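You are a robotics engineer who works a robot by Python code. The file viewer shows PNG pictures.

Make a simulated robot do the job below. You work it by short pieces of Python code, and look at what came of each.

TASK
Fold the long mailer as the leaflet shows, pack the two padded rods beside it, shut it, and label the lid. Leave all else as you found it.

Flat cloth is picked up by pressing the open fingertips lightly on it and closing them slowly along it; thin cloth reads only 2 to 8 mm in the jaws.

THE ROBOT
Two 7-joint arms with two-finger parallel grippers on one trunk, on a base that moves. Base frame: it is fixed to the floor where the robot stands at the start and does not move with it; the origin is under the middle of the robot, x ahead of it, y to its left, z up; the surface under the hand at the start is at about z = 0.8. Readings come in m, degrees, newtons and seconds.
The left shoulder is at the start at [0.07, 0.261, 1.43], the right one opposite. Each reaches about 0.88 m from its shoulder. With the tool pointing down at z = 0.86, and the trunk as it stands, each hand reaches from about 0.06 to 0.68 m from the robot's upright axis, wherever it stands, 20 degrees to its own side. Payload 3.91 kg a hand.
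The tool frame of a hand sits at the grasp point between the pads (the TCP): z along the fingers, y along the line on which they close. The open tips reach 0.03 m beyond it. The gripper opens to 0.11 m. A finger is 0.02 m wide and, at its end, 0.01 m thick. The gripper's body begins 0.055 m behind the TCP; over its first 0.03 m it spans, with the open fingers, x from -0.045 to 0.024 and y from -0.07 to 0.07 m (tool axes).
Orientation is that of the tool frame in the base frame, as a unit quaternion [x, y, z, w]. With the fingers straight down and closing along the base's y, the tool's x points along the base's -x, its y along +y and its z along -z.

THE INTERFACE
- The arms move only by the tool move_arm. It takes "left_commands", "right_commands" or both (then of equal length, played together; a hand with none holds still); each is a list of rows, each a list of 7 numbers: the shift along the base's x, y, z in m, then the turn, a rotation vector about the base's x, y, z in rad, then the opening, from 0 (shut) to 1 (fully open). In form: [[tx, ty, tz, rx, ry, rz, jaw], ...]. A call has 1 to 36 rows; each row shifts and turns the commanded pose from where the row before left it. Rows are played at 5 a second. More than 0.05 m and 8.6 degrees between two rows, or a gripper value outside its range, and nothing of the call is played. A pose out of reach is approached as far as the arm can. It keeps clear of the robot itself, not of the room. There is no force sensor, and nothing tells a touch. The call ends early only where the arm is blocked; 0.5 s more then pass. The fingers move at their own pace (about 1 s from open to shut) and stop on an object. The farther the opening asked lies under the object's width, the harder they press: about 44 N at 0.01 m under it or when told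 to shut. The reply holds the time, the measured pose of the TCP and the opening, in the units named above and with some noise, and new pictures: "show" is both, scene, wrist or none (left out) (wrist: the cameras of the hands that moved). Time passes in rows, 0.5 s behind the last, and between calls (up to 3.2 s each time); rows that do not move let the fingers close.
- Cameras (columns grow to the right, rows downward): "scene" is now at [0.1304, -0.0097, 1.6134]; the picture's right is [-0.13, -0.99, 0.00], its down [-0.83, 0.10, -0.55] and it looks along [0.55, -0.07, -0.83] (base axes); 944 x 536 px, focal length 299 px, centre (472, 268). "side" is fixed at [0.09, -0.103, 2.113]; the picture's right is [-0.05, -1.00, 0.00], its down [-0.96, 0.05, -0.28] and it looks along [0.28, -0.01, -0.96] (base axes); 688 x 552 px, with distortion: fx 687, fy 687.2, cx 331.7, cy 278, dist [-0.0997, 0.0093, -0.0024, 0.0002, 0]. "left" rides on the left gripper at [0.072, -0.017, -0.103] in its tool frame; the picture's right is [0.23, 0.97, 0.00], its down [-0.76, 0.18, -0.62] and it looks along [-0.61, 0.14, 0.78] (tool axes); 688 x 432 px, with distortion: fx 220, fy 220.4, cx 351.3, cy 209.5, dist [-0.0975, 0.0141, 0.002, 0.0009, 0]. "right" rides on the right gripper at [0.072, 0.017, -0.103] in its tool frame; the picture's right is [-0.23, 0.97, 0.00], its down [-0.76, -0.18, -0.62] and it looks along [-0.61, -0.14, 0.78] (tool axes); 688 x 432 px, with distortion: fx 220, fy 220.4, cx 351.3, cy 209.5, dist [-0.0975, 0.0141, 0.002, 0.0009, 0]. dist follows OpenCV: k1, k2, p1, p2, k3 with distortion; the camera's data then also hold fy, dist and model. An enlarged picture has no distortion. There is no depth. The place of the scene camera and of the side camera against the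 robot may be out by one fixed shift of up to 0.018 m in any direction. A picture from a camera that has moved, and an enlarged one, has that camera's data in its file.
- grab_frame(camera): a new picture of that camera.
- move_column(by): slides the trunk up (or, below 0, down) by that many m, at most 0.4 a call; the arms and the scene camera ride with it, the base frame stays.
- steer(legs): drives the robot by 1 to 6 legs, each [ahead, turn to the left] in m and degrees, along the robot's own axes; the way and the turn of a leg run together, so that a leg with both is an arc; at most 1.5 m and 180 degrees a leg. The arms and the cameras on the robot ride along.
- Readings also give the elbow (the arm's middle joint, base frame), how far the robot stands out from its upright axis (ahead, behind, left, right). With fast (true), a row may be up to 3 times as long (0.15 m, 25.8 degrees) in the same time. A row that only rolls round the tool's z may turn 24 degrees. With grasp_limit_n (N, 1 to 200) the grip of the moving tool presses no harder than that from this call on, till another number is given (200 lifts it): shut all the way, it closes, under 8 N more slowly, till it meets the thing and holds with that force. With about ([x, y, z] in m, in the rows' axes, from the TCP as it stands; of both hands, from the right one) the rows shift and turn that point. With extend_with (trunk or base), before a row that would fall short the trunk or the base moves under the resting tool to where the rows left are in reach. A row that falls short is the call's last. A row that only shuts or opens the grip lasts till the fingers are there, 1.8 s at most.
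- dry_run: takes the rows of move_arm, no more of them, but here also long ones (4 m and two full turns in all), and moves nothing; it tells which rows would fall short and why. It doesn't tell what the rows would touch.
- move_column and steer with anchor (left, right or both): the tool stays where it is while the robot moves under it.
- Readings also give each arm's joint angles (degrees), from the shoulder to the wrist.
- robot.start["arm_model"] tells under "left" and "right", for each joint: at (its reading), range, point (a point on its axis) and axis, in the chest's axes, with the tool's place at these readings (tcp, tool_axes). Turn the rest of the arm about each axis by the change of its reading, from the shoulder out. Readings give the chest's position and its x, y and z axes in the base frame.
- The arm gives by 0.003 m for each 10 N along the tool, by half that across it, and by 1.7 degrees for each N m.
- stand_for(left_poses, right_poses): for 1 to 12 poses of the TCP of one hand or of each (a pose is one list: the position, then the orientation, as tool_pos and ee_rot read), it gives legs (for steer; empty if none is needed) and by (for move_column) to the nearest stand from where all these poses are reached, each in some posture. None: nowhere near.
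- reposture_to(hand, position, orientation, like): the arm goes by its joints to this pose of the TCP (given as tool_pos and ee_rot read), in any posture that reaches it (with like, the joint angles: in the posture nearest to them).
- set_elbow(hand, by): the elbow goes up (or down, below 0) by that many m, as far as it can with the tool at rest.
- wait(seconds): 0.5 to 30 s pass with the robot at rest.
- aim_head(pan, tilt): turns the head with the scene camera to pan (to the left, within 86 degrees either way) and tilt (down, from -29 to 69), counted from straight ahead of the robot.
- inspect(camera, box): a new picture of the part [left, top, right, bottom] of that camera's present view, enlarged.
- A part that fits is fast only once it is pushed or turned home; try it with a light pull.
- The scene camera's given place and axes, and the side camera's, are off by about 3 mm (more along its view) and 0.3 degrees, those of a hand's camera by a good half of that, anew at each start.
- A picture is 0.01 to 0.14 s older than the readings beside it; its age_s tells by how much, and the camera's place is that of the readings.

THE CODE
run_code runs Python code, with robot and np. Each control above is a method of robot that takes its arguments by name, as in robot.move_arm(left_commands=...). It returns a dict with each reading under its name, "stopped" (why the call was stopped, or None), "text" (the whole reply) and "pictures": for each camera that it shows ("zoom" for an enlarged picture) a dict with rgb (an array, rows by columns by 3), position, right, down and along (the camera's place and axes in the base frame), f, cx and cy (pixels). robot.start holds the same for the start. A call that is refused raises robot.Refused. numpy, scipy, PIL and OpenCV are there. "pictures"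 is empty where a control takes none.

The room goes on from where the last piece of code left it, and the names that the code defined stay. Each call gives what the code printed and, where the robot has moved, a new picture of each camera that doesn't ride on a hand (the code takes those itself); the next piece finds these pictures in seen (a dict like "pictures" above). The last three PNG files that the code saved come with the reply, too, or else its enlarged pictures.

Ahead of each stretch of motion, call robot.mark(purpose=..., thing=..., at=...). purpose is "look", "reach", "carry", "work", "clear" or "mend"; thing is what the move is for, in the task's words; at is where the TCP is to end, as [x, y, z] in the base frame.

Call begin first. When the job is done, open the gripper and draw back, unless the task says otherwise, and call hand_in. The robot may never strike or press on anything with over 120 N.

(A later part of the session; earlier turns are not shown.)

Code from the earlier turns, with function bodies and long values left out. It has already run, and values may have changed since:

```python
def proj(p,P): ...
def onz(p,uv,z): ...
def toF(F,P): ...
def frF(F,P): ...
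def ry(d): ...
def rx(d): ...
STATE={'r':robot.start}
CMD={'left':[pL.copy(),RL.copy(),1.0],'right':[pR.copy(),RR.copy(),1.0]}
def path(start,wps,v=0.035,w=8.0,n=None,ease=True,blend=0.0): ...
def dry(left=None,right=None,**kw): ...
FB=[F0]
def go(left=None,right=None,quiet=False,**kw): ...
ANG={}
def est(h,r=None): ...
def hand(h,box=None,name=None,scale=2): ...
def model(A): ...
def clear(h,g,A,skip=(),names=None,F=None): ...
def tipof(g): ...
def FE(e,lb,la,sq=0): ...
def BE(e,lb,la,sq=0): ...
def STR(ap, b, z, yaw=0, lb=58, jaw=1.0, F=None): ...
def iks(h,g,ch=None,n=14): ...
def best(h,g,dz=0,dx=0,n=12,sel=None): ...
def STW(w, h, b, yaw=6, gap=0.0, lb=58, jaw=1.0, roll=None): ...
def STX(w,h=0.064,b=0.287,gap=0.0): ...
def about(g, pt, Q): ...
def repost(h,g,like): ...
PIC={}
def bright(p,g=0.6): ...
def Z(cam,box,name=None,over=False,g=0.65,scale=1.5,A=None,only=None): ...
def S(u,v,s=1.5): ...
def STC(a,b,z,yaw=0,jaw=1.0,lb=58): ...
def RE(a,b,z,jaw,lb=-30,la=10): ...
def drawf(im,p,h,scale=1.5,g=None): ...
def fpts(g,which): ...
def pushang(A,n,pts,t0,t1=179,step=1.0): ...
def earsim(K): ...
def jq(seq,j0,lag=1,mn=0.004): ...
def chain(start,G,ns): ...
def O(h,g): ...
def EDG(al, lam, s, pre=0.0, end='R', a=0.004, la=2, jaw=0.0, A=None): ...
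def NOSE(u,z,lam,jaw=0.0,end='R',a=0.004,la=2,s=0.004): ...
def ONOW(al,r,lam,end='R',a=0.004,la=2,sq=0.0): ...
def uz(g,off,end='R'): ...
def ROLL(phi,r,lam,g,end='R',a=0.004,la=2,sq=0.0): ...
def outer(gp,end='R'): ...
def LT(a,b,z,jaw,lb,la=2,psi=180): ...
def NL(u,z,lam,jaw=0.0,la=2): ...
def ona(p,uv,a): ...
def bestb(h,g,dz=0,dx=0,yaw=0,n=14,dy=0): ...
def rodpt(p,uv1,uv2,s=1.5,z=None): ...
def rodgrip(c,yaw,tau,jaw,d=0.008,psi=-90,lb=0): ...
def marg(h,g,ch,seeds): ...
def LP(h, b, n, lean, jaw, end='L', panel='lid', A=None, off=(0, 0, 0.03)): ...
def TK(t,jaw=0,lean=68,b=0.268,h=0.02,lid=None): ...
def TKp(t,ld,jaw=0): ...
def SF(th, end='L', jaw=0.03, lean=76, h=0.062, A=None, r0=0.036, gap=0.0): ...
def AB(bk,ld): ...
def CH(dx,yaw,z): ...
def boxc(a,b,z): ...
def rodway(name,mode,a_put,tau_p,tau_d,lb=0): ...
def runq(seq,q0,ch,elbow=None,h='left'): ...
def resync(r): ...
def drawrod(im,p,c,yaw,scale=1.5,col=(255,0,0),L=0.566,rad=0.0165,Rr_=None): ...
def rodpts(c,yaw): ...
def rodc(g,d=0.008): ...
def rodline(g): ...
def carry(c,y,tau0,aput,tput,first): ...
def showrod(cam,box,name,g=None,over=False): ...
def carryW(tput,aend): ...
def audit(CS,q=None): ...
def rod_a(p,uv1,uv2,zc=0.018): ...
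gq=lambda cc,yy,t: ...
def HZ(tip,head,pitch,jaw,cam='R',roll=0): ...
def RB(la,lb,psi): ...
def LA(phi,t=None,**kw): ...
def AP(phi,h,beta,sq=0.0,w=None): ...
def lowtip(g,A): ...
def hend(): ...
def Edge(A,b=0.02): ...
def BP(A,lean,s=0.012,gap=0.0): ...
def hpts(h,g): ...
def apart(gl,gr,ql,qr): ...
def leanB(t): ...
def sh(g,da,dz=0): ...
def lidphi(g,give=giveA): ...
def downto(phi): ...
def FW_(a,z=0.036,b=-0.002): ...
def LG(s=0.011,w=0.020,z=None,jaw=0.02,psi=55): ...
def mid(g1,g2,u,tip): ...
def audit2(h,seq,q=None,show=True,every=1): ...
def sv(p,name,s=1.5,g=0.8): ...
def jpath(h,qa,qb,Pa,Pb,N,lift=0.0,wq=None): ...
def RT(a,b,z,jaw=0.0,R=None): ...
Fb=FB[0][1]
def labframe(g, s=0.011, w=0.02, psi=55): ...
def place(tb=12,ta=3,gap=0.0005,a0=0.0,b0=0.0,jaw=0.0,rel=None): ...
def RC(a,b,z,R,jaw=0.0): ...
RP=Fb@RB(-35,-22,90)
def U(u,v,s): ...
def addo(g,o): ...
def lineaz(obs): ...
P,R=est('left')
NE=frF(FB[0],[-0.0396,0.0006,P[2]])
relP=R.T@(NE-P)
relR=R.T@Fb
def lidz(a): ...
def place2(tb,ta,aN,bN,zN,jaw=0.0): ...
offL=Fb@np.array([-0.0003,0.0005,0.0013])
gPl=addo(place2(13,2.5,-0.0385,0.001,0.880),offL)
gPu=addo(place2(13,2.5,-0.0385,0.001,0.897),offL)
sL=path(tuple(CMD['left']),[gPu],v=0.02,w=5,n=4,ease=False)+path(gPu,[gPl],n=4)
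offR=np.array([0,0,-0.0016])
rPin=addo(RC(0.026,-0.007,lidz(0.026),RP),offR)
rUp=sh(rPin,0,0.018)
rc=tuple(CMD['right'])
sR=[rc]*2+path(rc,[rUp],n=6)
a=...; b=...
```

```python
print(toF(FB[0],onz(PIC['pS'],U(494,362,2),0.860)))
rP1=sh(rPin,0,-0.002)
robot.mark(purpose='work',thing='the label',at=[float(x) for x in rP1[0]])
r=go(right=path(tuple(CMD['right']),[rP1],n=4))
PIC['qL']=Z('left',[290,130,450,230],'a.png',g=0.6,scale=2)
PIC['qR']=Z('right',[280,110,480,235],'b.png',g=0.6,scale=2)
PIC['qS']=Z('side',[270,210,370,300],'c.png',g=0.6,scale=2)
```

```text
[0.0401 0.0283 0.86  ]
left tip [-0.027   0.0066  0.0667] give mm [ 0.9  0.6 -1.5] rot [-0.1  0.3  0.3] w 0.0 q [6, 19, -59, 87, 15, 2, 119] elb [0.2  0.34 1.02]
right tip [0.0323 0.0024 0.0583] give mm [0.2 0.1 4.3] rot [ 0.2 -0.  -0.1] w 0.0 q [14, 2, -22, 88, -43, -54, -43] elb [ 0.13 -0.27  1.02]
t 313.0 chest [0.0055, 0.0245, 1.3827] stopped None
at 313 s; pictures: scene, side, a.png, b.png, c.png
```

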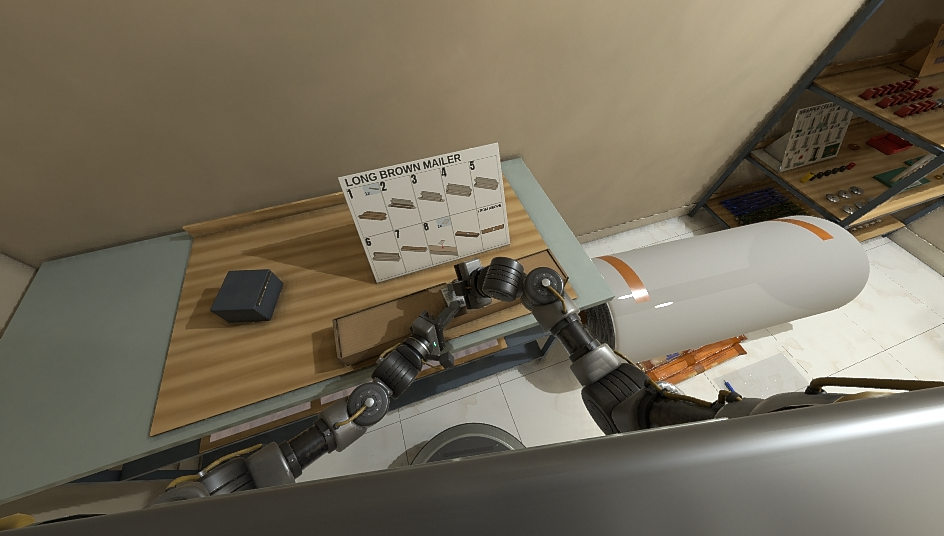

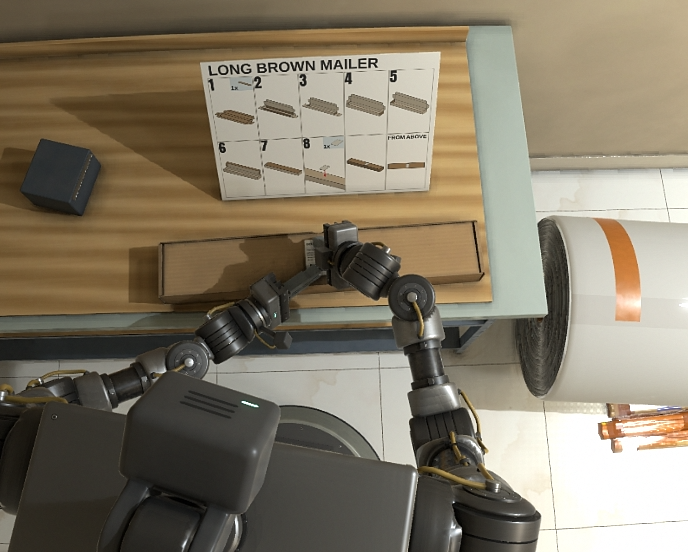

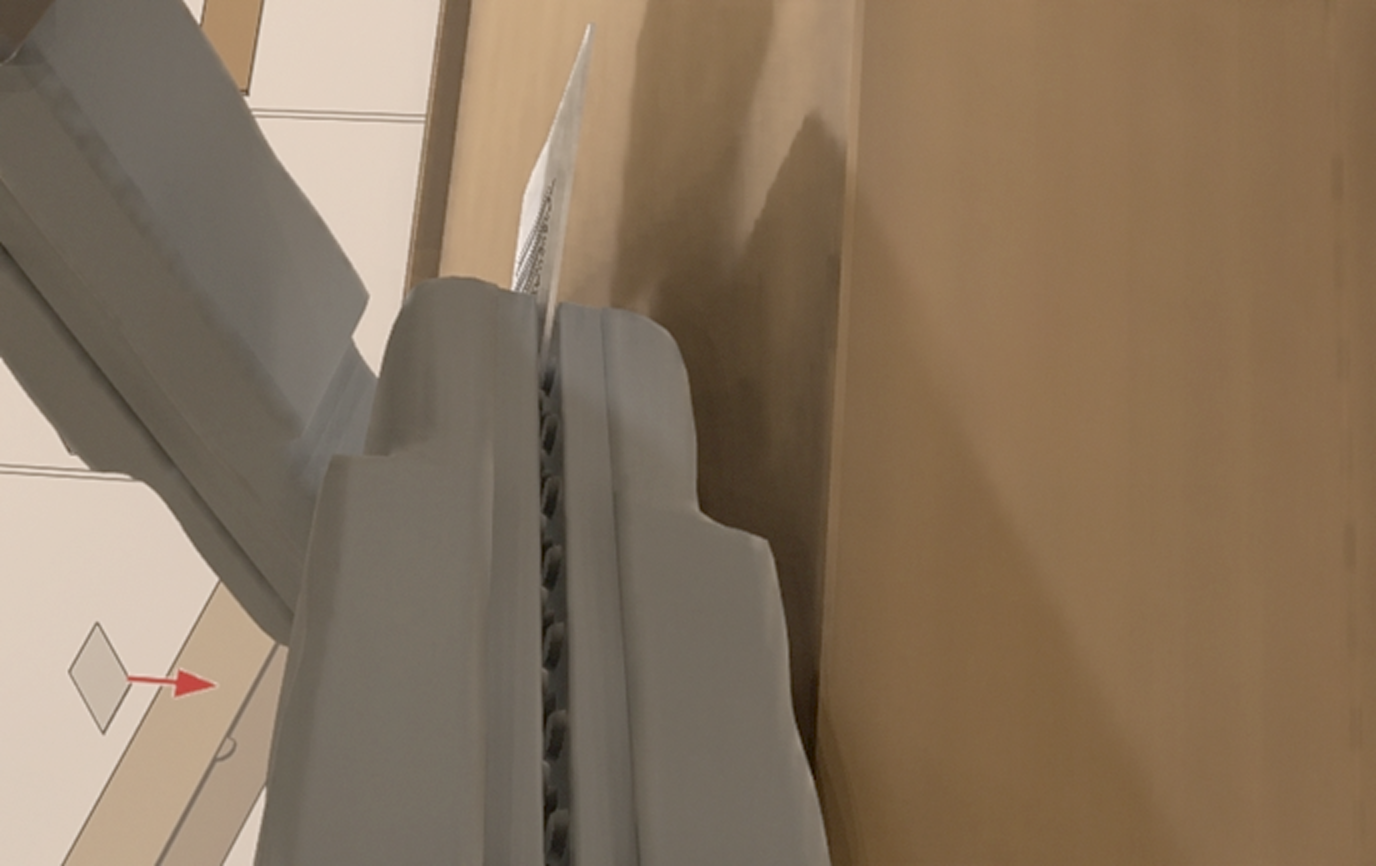

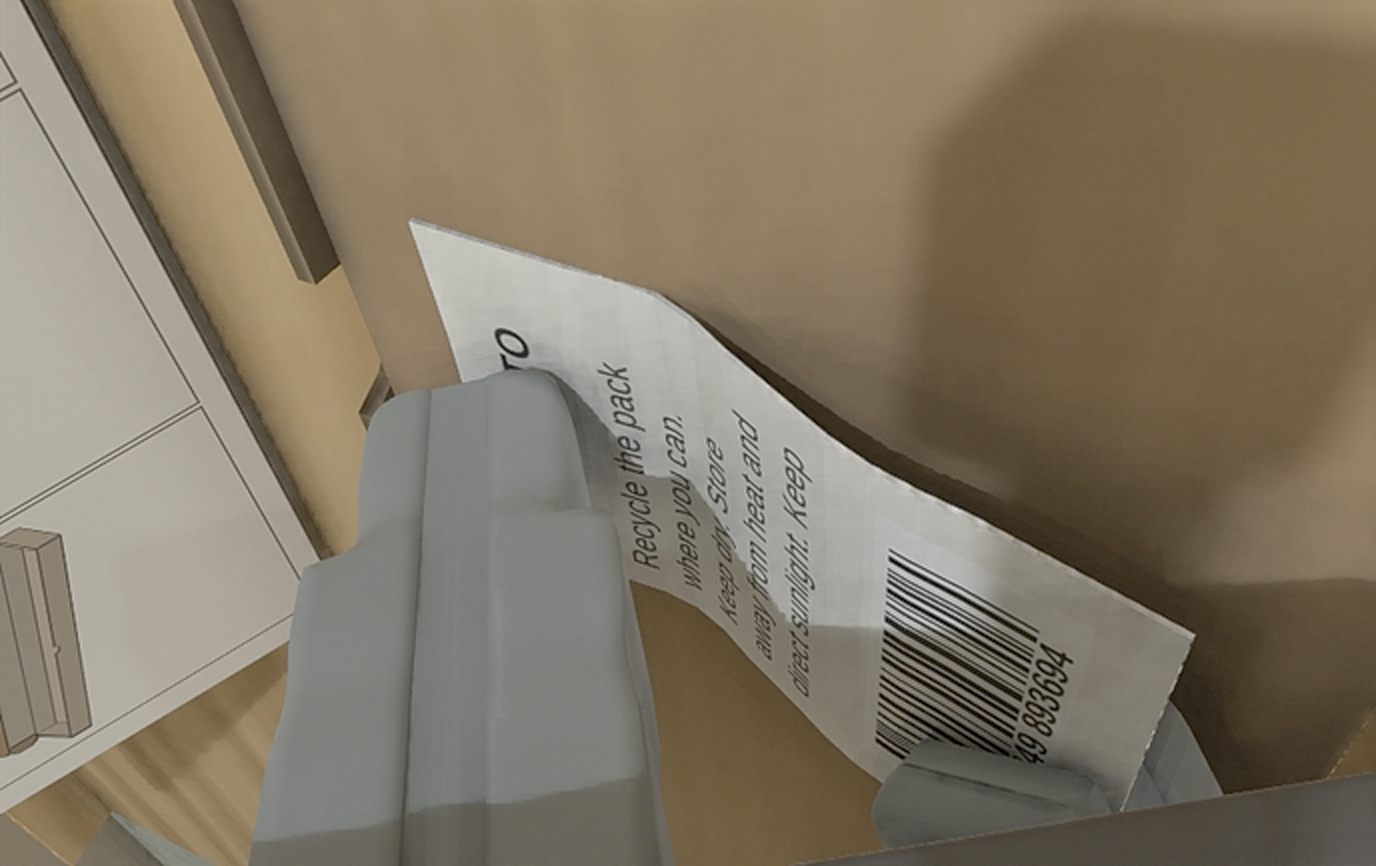

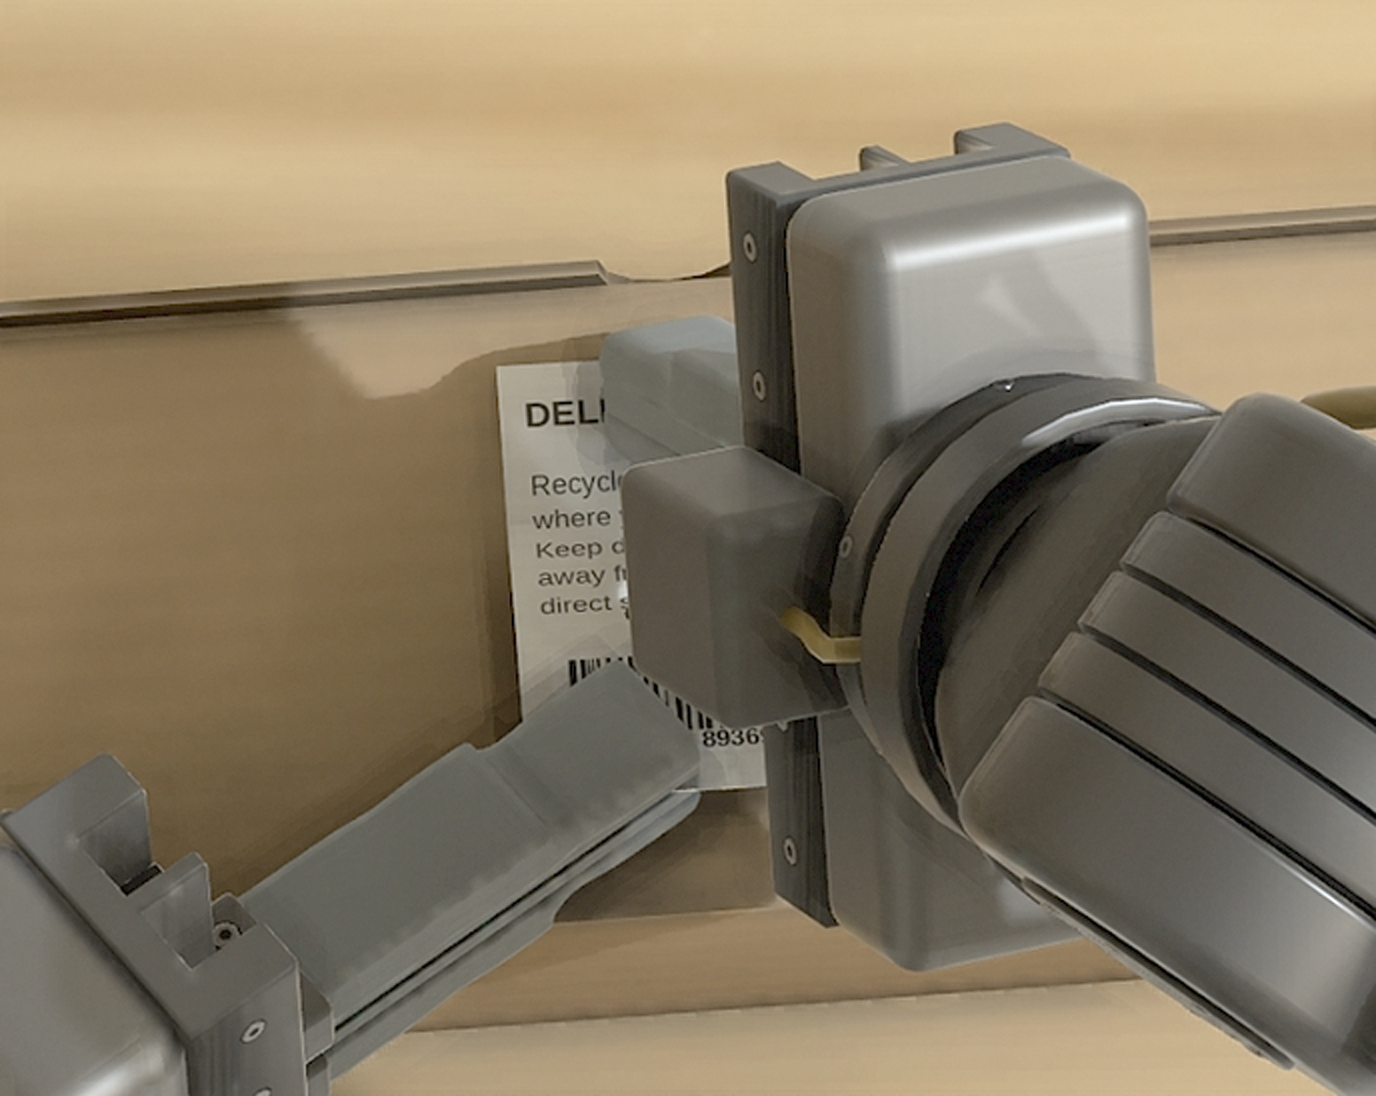

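```python
g=tuple(CMD['left']); hz=g[1][:,2].copy(); hz[2]=0; hz/=np.linalg.norm(hz)
go1=(g[0],g[1],0.006/0.11)
o1=(g[0]-hz*0.028+np.array([0,0,0.002]),g[1],0.006/0.11)
o2=(g[0]-hz*0.075+np.array([0,0,0.025]),g[1],0.02/0.11)
o3=(g[0]-hz*0.17+np.array([0,0,0.09]),g[1],1.0)
sL=[go1]+path(go1,[o1],n=3,ease=False)+path(o1,[o2,o3],v=0.03,blend=0.5)
q=audit2('left',sL)
dry(left=sL)
```

```text
0 [ 0.464 -0.091  0.879] f+/lid 1 f+/back 4 body/lid 5 body/back 6 | arm box 95 tab 61 [6, 19, -59, 87, 15, 2, 118] 0.0
1 [ 0.458 -0.083  0.88 ] f+/lid 2 f+/back 3 body/lid 5 body/back 6 | arm box 100 tab 61 [5, 20, -59, 89, 15, 2, 118] 0.0
2 [ 0.453 -0.075  0.88 ] f+/lid 2 f+/back 2 body/back 6 body/lid 6 | arm box 105 tab 62 [5, 21, -59, 90, 15, 2, 118] 0.0
3 [ 0.448 -0.068  0.881] f+/lid 4 f+/back 5 body/back 9 body/lid 9 | arm box 110 tab 63 [4, 22, -59, 91, 16, 2, 118] 0.0
4 [ 0.442 -0.06   0.886] f+/lid 7 f+/back 8 body/back 16 body/lid 16 | arm box 116 tab 67 [3, 23, -59, 93, 16, 1, 118] 0.0
5 [ 0.431 -0.044  0.895] f+/back 14 f+/lid 14 body/back 31 body/lid 31 | arm box 128 tab 75 [1, 26, -59, 98, 17, 0, 117] 0.0
6 [ 0.418 -0.026  0.908] f+/back 27 f+/lid 27 body/back 48 body/lid 48 | arm box 144 tab 86 [-1, 29, -59, 102, 18, -1, 117] 0.0
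7 [ 0.405 -0.008  0.922] f+/back 40 f+/lid 40 body/table 65 body/back 67 | arm box 162 tab 99 [-4, 32, -59, 107, 19, -2, 116] 0.0
8 [0.393 0.009 0.936] f+/lid 54 f+/back 54 body/table 80 body/back 85 | arm box 181 tab 112 [-6, 35, -59, 112, 20, -3, 115] 0.0
9 [0.381 0.026 0.951] f+/back 69 f+/lid 69 f+/table 90 body/table 94 | arm box 201 tab 126 [-8, 38, -59, 116, 21, -3, 115] 0.0
10 [0.37  0.041 0.963] f+/back 81 f+/lid 81 f+/table 94 body/table 107 | arm box 219 tab 138 [-10, 41, -58, 120, 22, -3, 114] 0.0
11 [0.365 0.048 0.969] f+/back 87 f+/lid 87 f+/table 96 body/table 113 | arm box 228 tab 144 [-11, 43, -58, 121, 22, -3, 114] 0.0
left n 12 max step 0.0256 0.0
every row is in reach
at 313 s; pictures: scene, side
```

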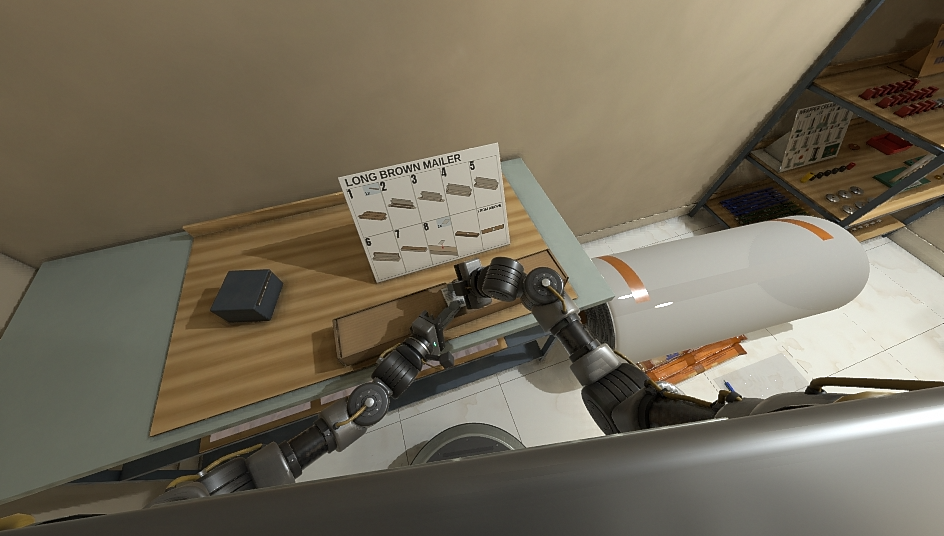

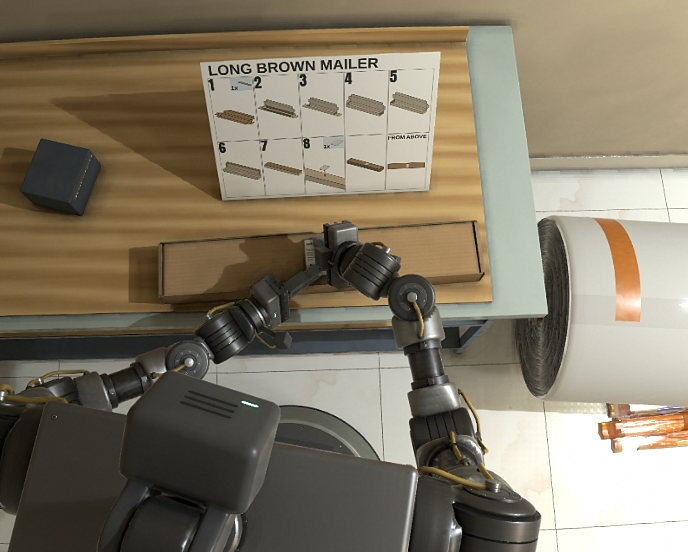

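```python
robot.mark(purpose='clear',thing='the label',at=[float(x) for x in o3[0]])
r=go(left=sL)
p=hand('left'); uv=np.ravel(proj(p,frF(FB[0],[0,0,0.862]))); print(uv)
boxL=[int(uv[0]-55),int(uv[1]-35),int(uv[0]+55),int(uv[1]+35)]
Z('left',boxL,'a.png',g=0.6,scale=2)
Z('right',[280,110,480,235],'b.png',g=0.6,scale=2)
Z('side',[270,210,370,300],'c.png',g=0.6,scale=2)
```

```text
left tip [-0.1223  0.1468  0.1578] give mm [ 0.8 -0.1 -0.3] rot [0.1 0.3 0.2] w 0.1099 q [-10, 43, -60, 121, 23, -4, 114] elb [0.15 0.5  1.09]
right tip [0.0319 0.0031 0.0581] give mm [-0.1  0.7  4. ] rot [ 0.2 -0.1  0.1] w 0.0 q [14, 2, -22, 88, -43, -54, -43] elb [ 0.13 -0.28  1.02]
t 316.2 chest [0.0054, 0.0248, 1.3826] stopped None
[390.1085 135.4873]
at 316 s; pictures: scene, side, a.png, b.png, c.png
```

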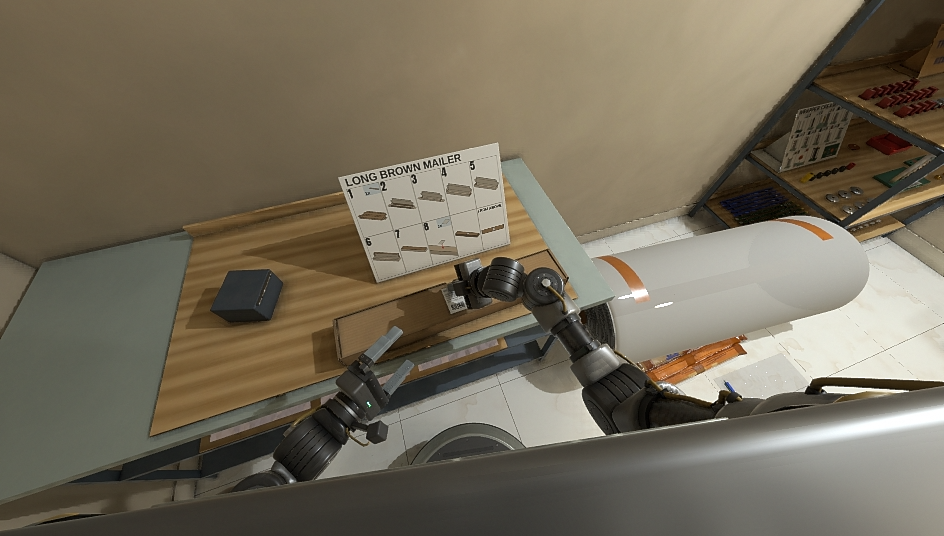

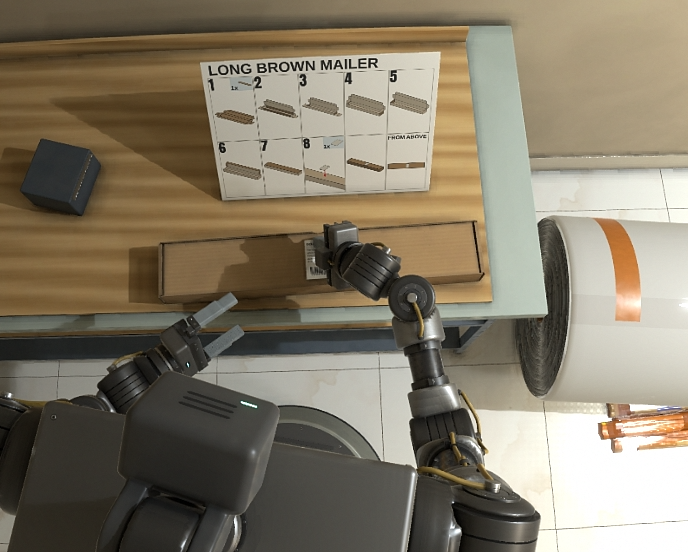

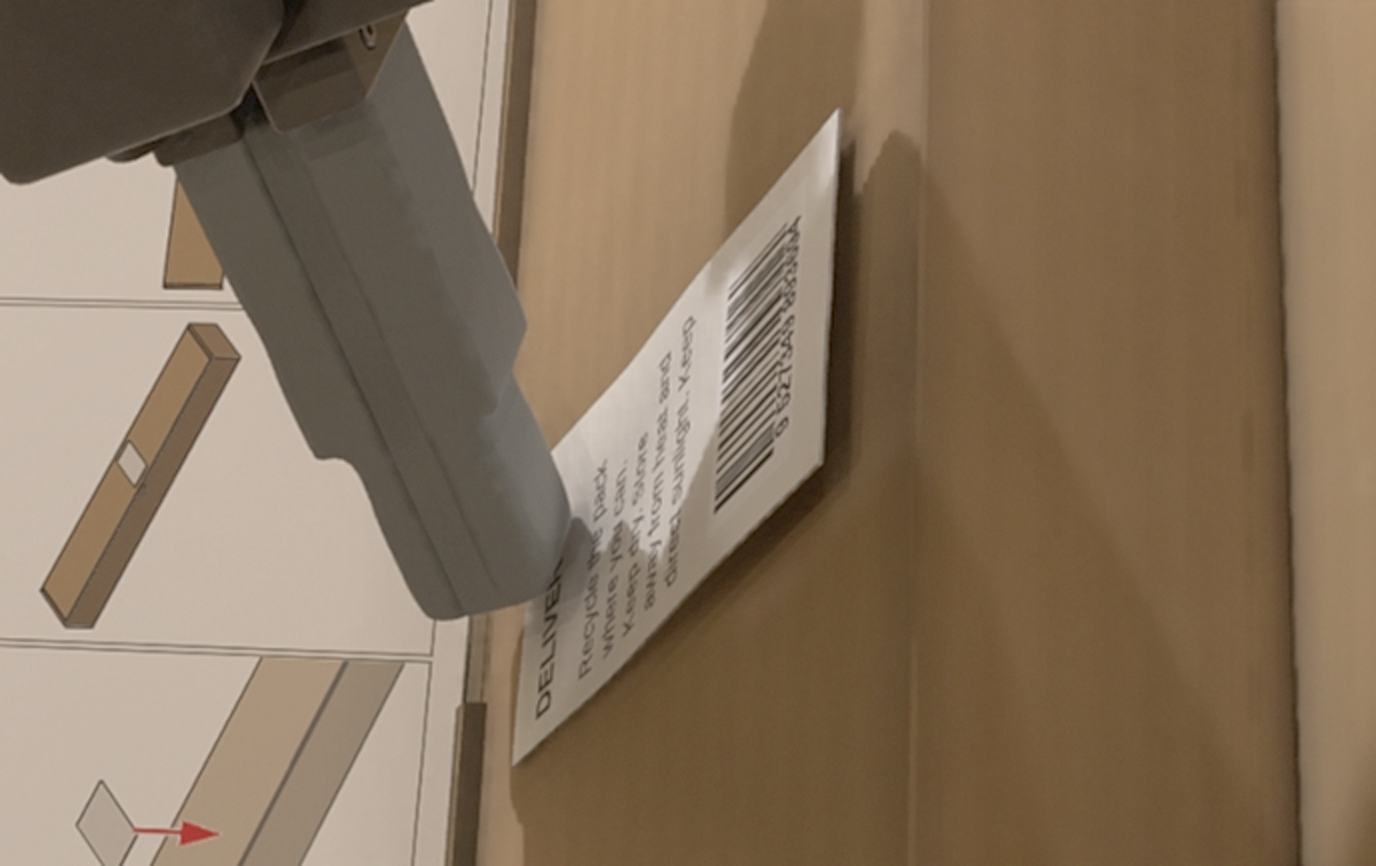

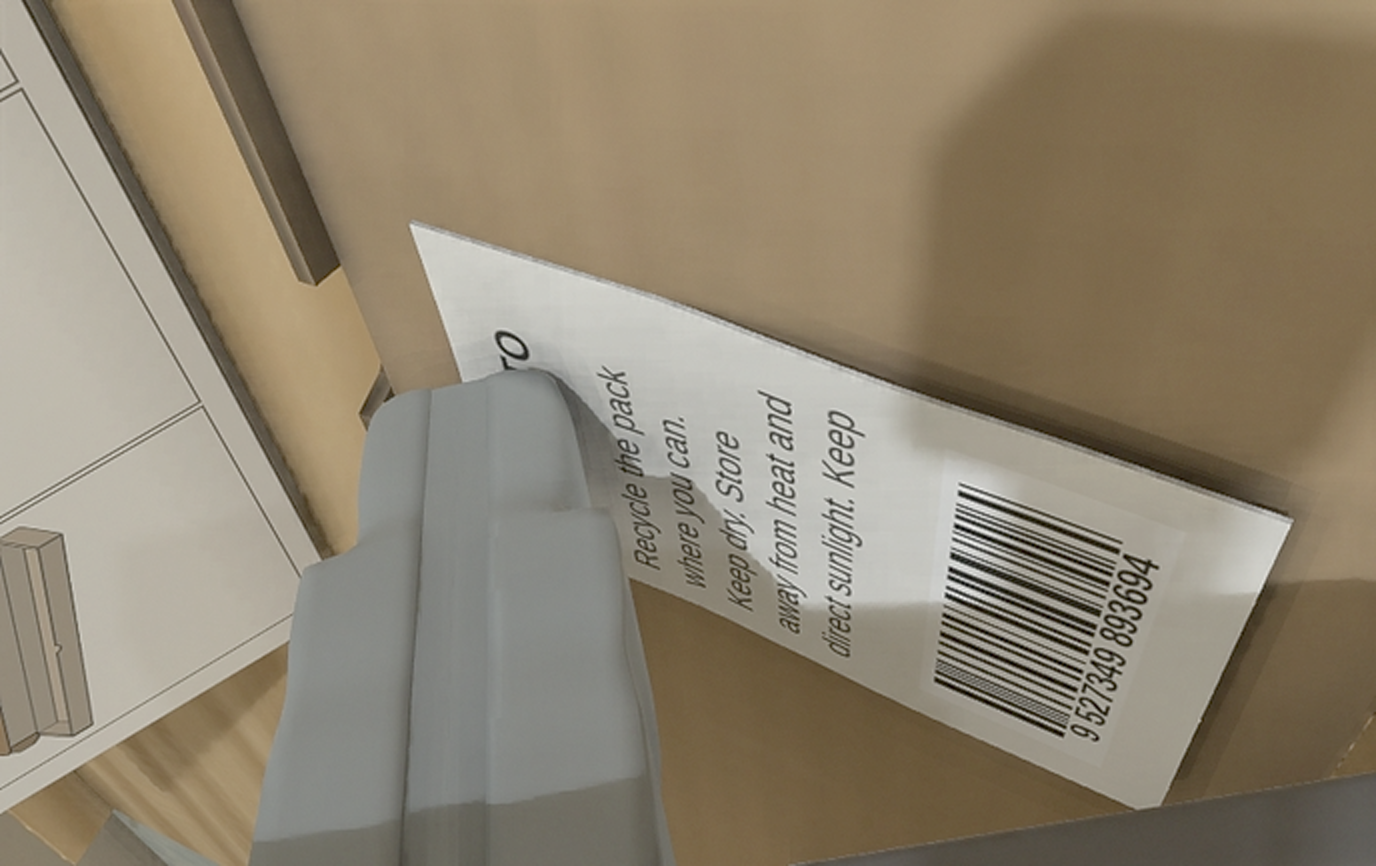

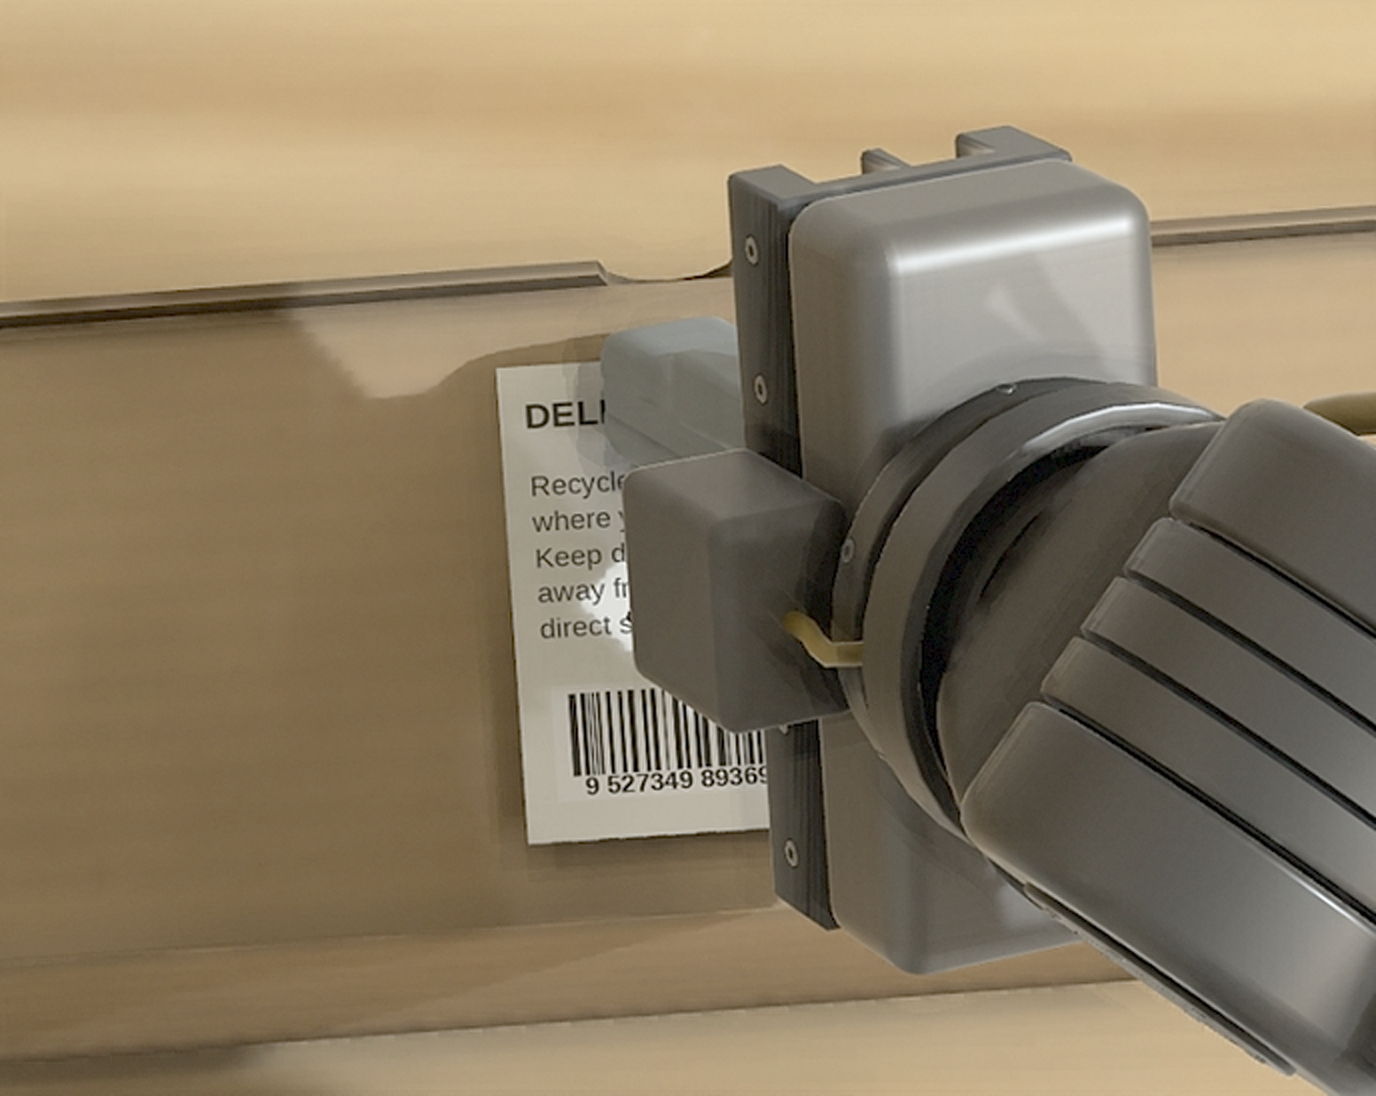

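```python
def shb(g,da,db,dz): return (g[0]+Fb@[da,db,dz],g[1],g[2])
rP2=shb(rP1,-0.026,0.008,0.0008); rP3=shb(rP1,-0.053,0.008,0.0016)
def hop(a,b,h=0.012):
    m=((a[0]+b[0])/2,a[1],a[2])
    return [sh(a,0,h*0.75),sh(m,0,h),sh(b,0,h*0.85),sh(b,0,0.004),b,b]
audit2('right',hop(rP1,rP2)+hop(rP2,rP3),every=2)
robot.mark(purpose='work',thing='the label',at=[float(x) for x in rP2[0]])
r=go(right=hop(rP1,rP2))
Z('left',boxL,'a.png',g=0.6,scale=2)
robot.mark(purpose='work',thing='the label',at=[float(x) for x in rP3[0]])
r=go(right=hop(rP2,rP3))
Z('left',boxL,'b.png',g=0.6,scale=2)
Z('right',[220,100,420,225],'c.png',g=0.6,scale=2)
```

```text
0 [ 0.524 -0.093  0.874] f+/lid 4 f-/lid 10 f-/front 17 f-/tuck 19 | arm box 131 tab 144 [14, 2, -21, 89, -44, -54, -42] 0.0
2 [ 0.498 -0.085  0.876] f+/lid 5 f-/lid 11 f+/back 39 f-/tuck 39 | arm box 143 tab 138 [10, 3, -22, 95, -44, -56, -41] 0.0
4 [ 0.498 -0.085  0.866] f+/lid -1 f-/lid 1 f+/back 33 f-/tuck 35 | arm box 136 tab 137 [10, 3, -23, 93, -41, -55, -43] 0.0
6 [ 0.498 -0.085  0.875] f+/lid 4 f-/lid 10 f+/back 38 f-/tuck 38 | arm box 142 tab 138 [10, 3, -22, 94, -44, -56, -41] 0.0
8 [ 0.471 -0.086  0.877] f+/lid 5 f-/lid 11 f+/back 22 f-/back 32 | arm box 156 tab 133 [6, 4, -22, 100, -45, -57, -40] 0.0
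10 [ 0.471 -0.086  0.866] f+/lid -1 f-/lid 1 f+/back 14 f-/back 26 | arm box 151 tab 132 [6, 4, -23, 98, -42, -56, -42] 0.0
11 [ 0.471 -0.086  0.866] f+/lid -1 f-/lid 1 f+/back 14 f-/back 26 | arm box 151 tab 132 [6, 4, -23, 98, -42, -56, -42] 0.0
left tip [-0.1228  0.1463  0.1584] give mm [ 0.3 -0.5  0.2] rot [0.  0.1 0.2] w 0.1099 q [-10, 43, -60, 121, 23, -4, 114] elb [0.15 0.5  1.09]
right tip [0.0061 0.0103 0.0596] give mm [-0.   0.   4.8] rot [-0.1 -0.1  0. ] w 0.0 q [10, 3, -22, 94, -42, -56, -43] elb [ 0.11 -0.27  1.01]
t 317.6 chest [0.0047, 0.0245, 1.3836] stopped None
left tip [-0.1229  0.1461  0.1569] give mm [ 0.1 -0.8 -1.3] rot [0.1 0.2 0.2] w 0.1099 q [-10, 43, -60, 121, 24, -4, 114] elb [0.15 0.5  1.09]
right tip [-0.0217  0.0083  0.0596] give mm [-0.9 -1.9  4. ] rot [-0.1 -0.2 -0.1] w 0.0 q [6, 4, -22, 99, -43, -56, -42] elb [ 0.08 -0.27  1.01]
t 319.2 chest [0.0039, 0.0239, 1.381] stopped None
at 319 s; pictures: scene, side, a.png, b.png, c.png
```

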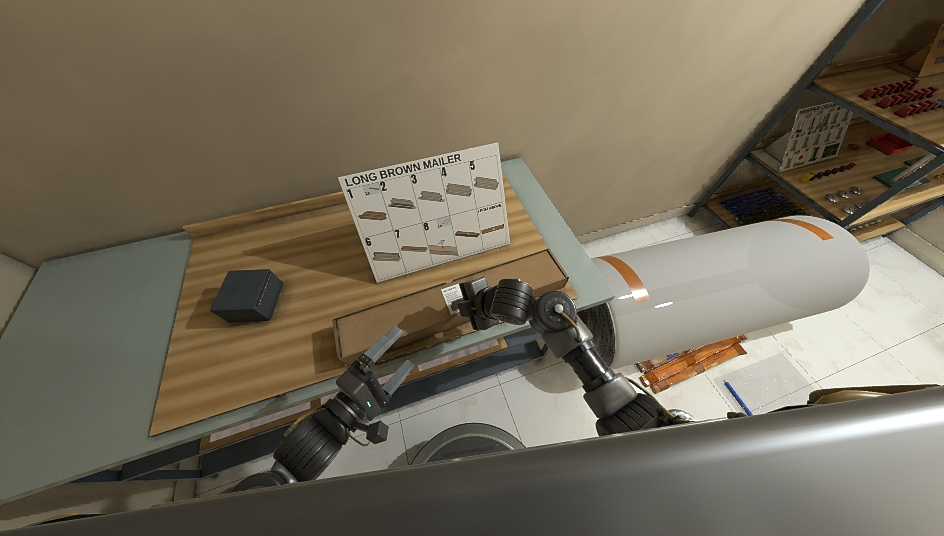

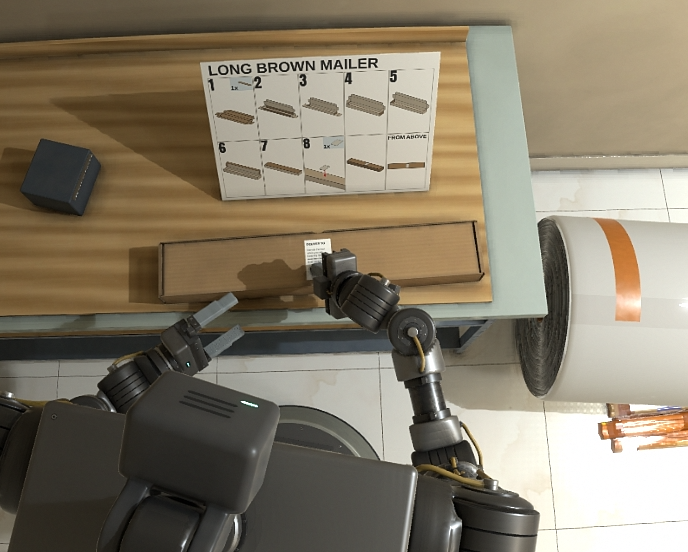

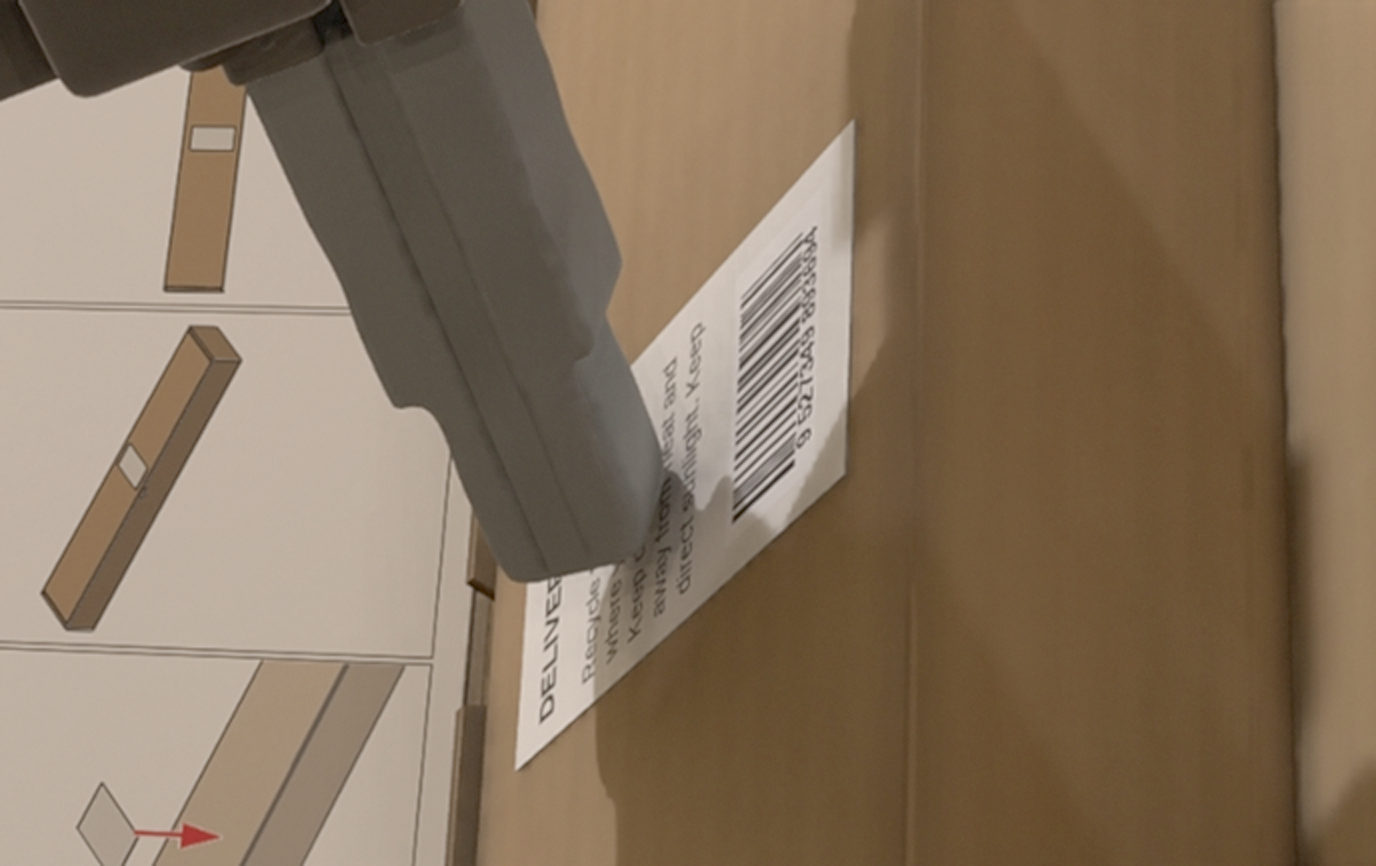

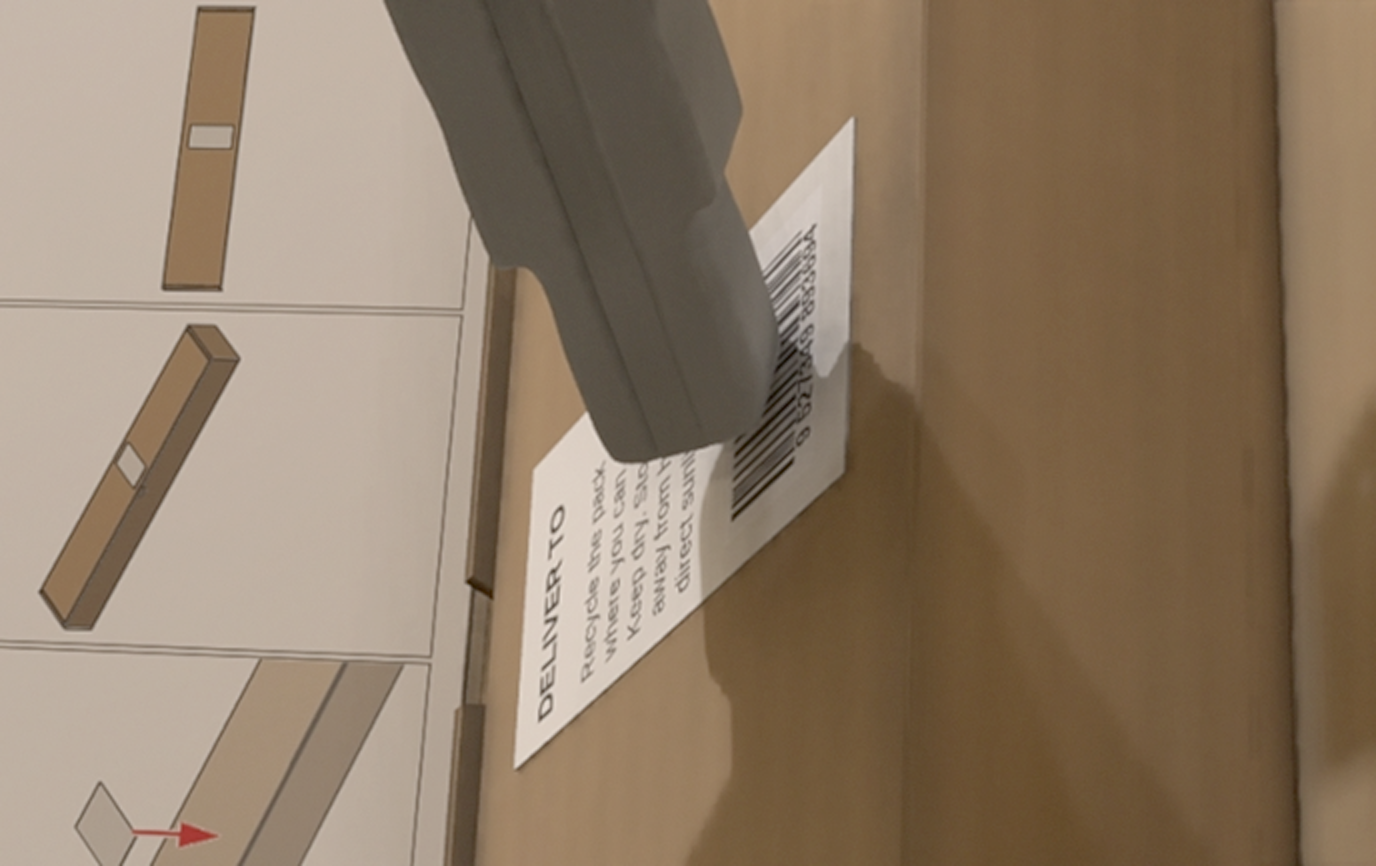

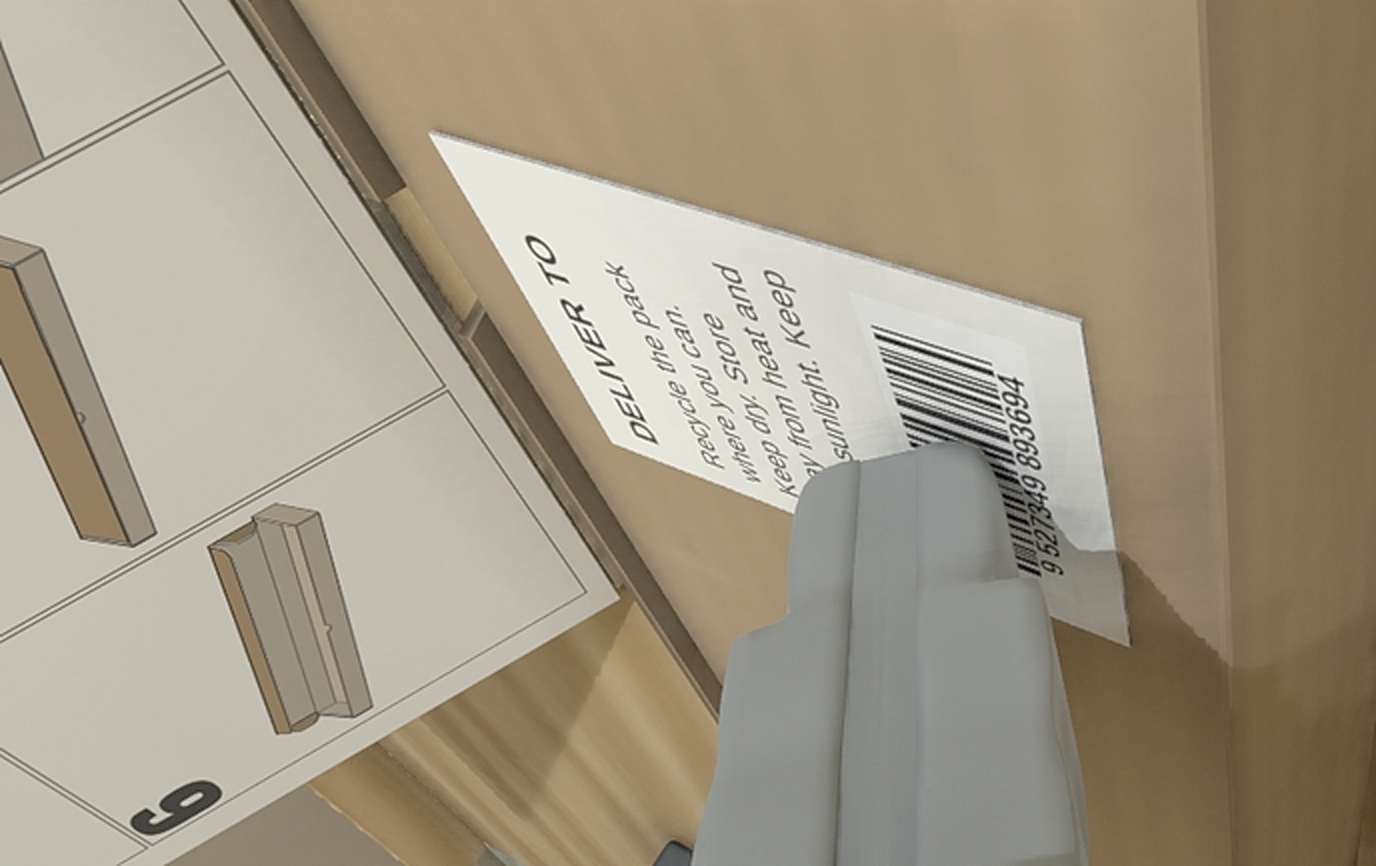

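```python
t1=shb(rP3,0,0,0.0025); t2=shb(rP3,0,0.009,0.0025)
robot.mark(purpose='work',thing='the label',at=[float(x) for x in t2[0]])
r=go(right=[t1]+path(t1,[t2],n=3,ease=False))
Z('left',boxL,'a.png',g=0.6,scale=2)
Z('right',[220,100,420,225],'b.png',g=0.6,scale=2)
Z('side',[270,210,370,300],'c.png',g=0.6,scale=2)
```

```text
left tip [-0.1236  0.1466  0.1573] give mm [-0.5 -0.2 -0.8] rot [0.1 0.3 0.2] w 0.1099 q [-10, 43, -60, 121, 24, -4, 114] elb [0.15 0.5  1.09]
right tip [-0.0207  0.0166  0.061 ] give mm [ 0.2 -2.5  3. ] rot [-0.3 -0.1 -0.2] w 0.0 q [6, 4, -24, 99, -41, -57, -42] elb [ 0.08 -0.27  1.01]
t 320.3 chest [0.0035, 0.0242, 1.3818] stopped None
at 320 s; pictures: scene, side, a.png, b.png, c.png
```

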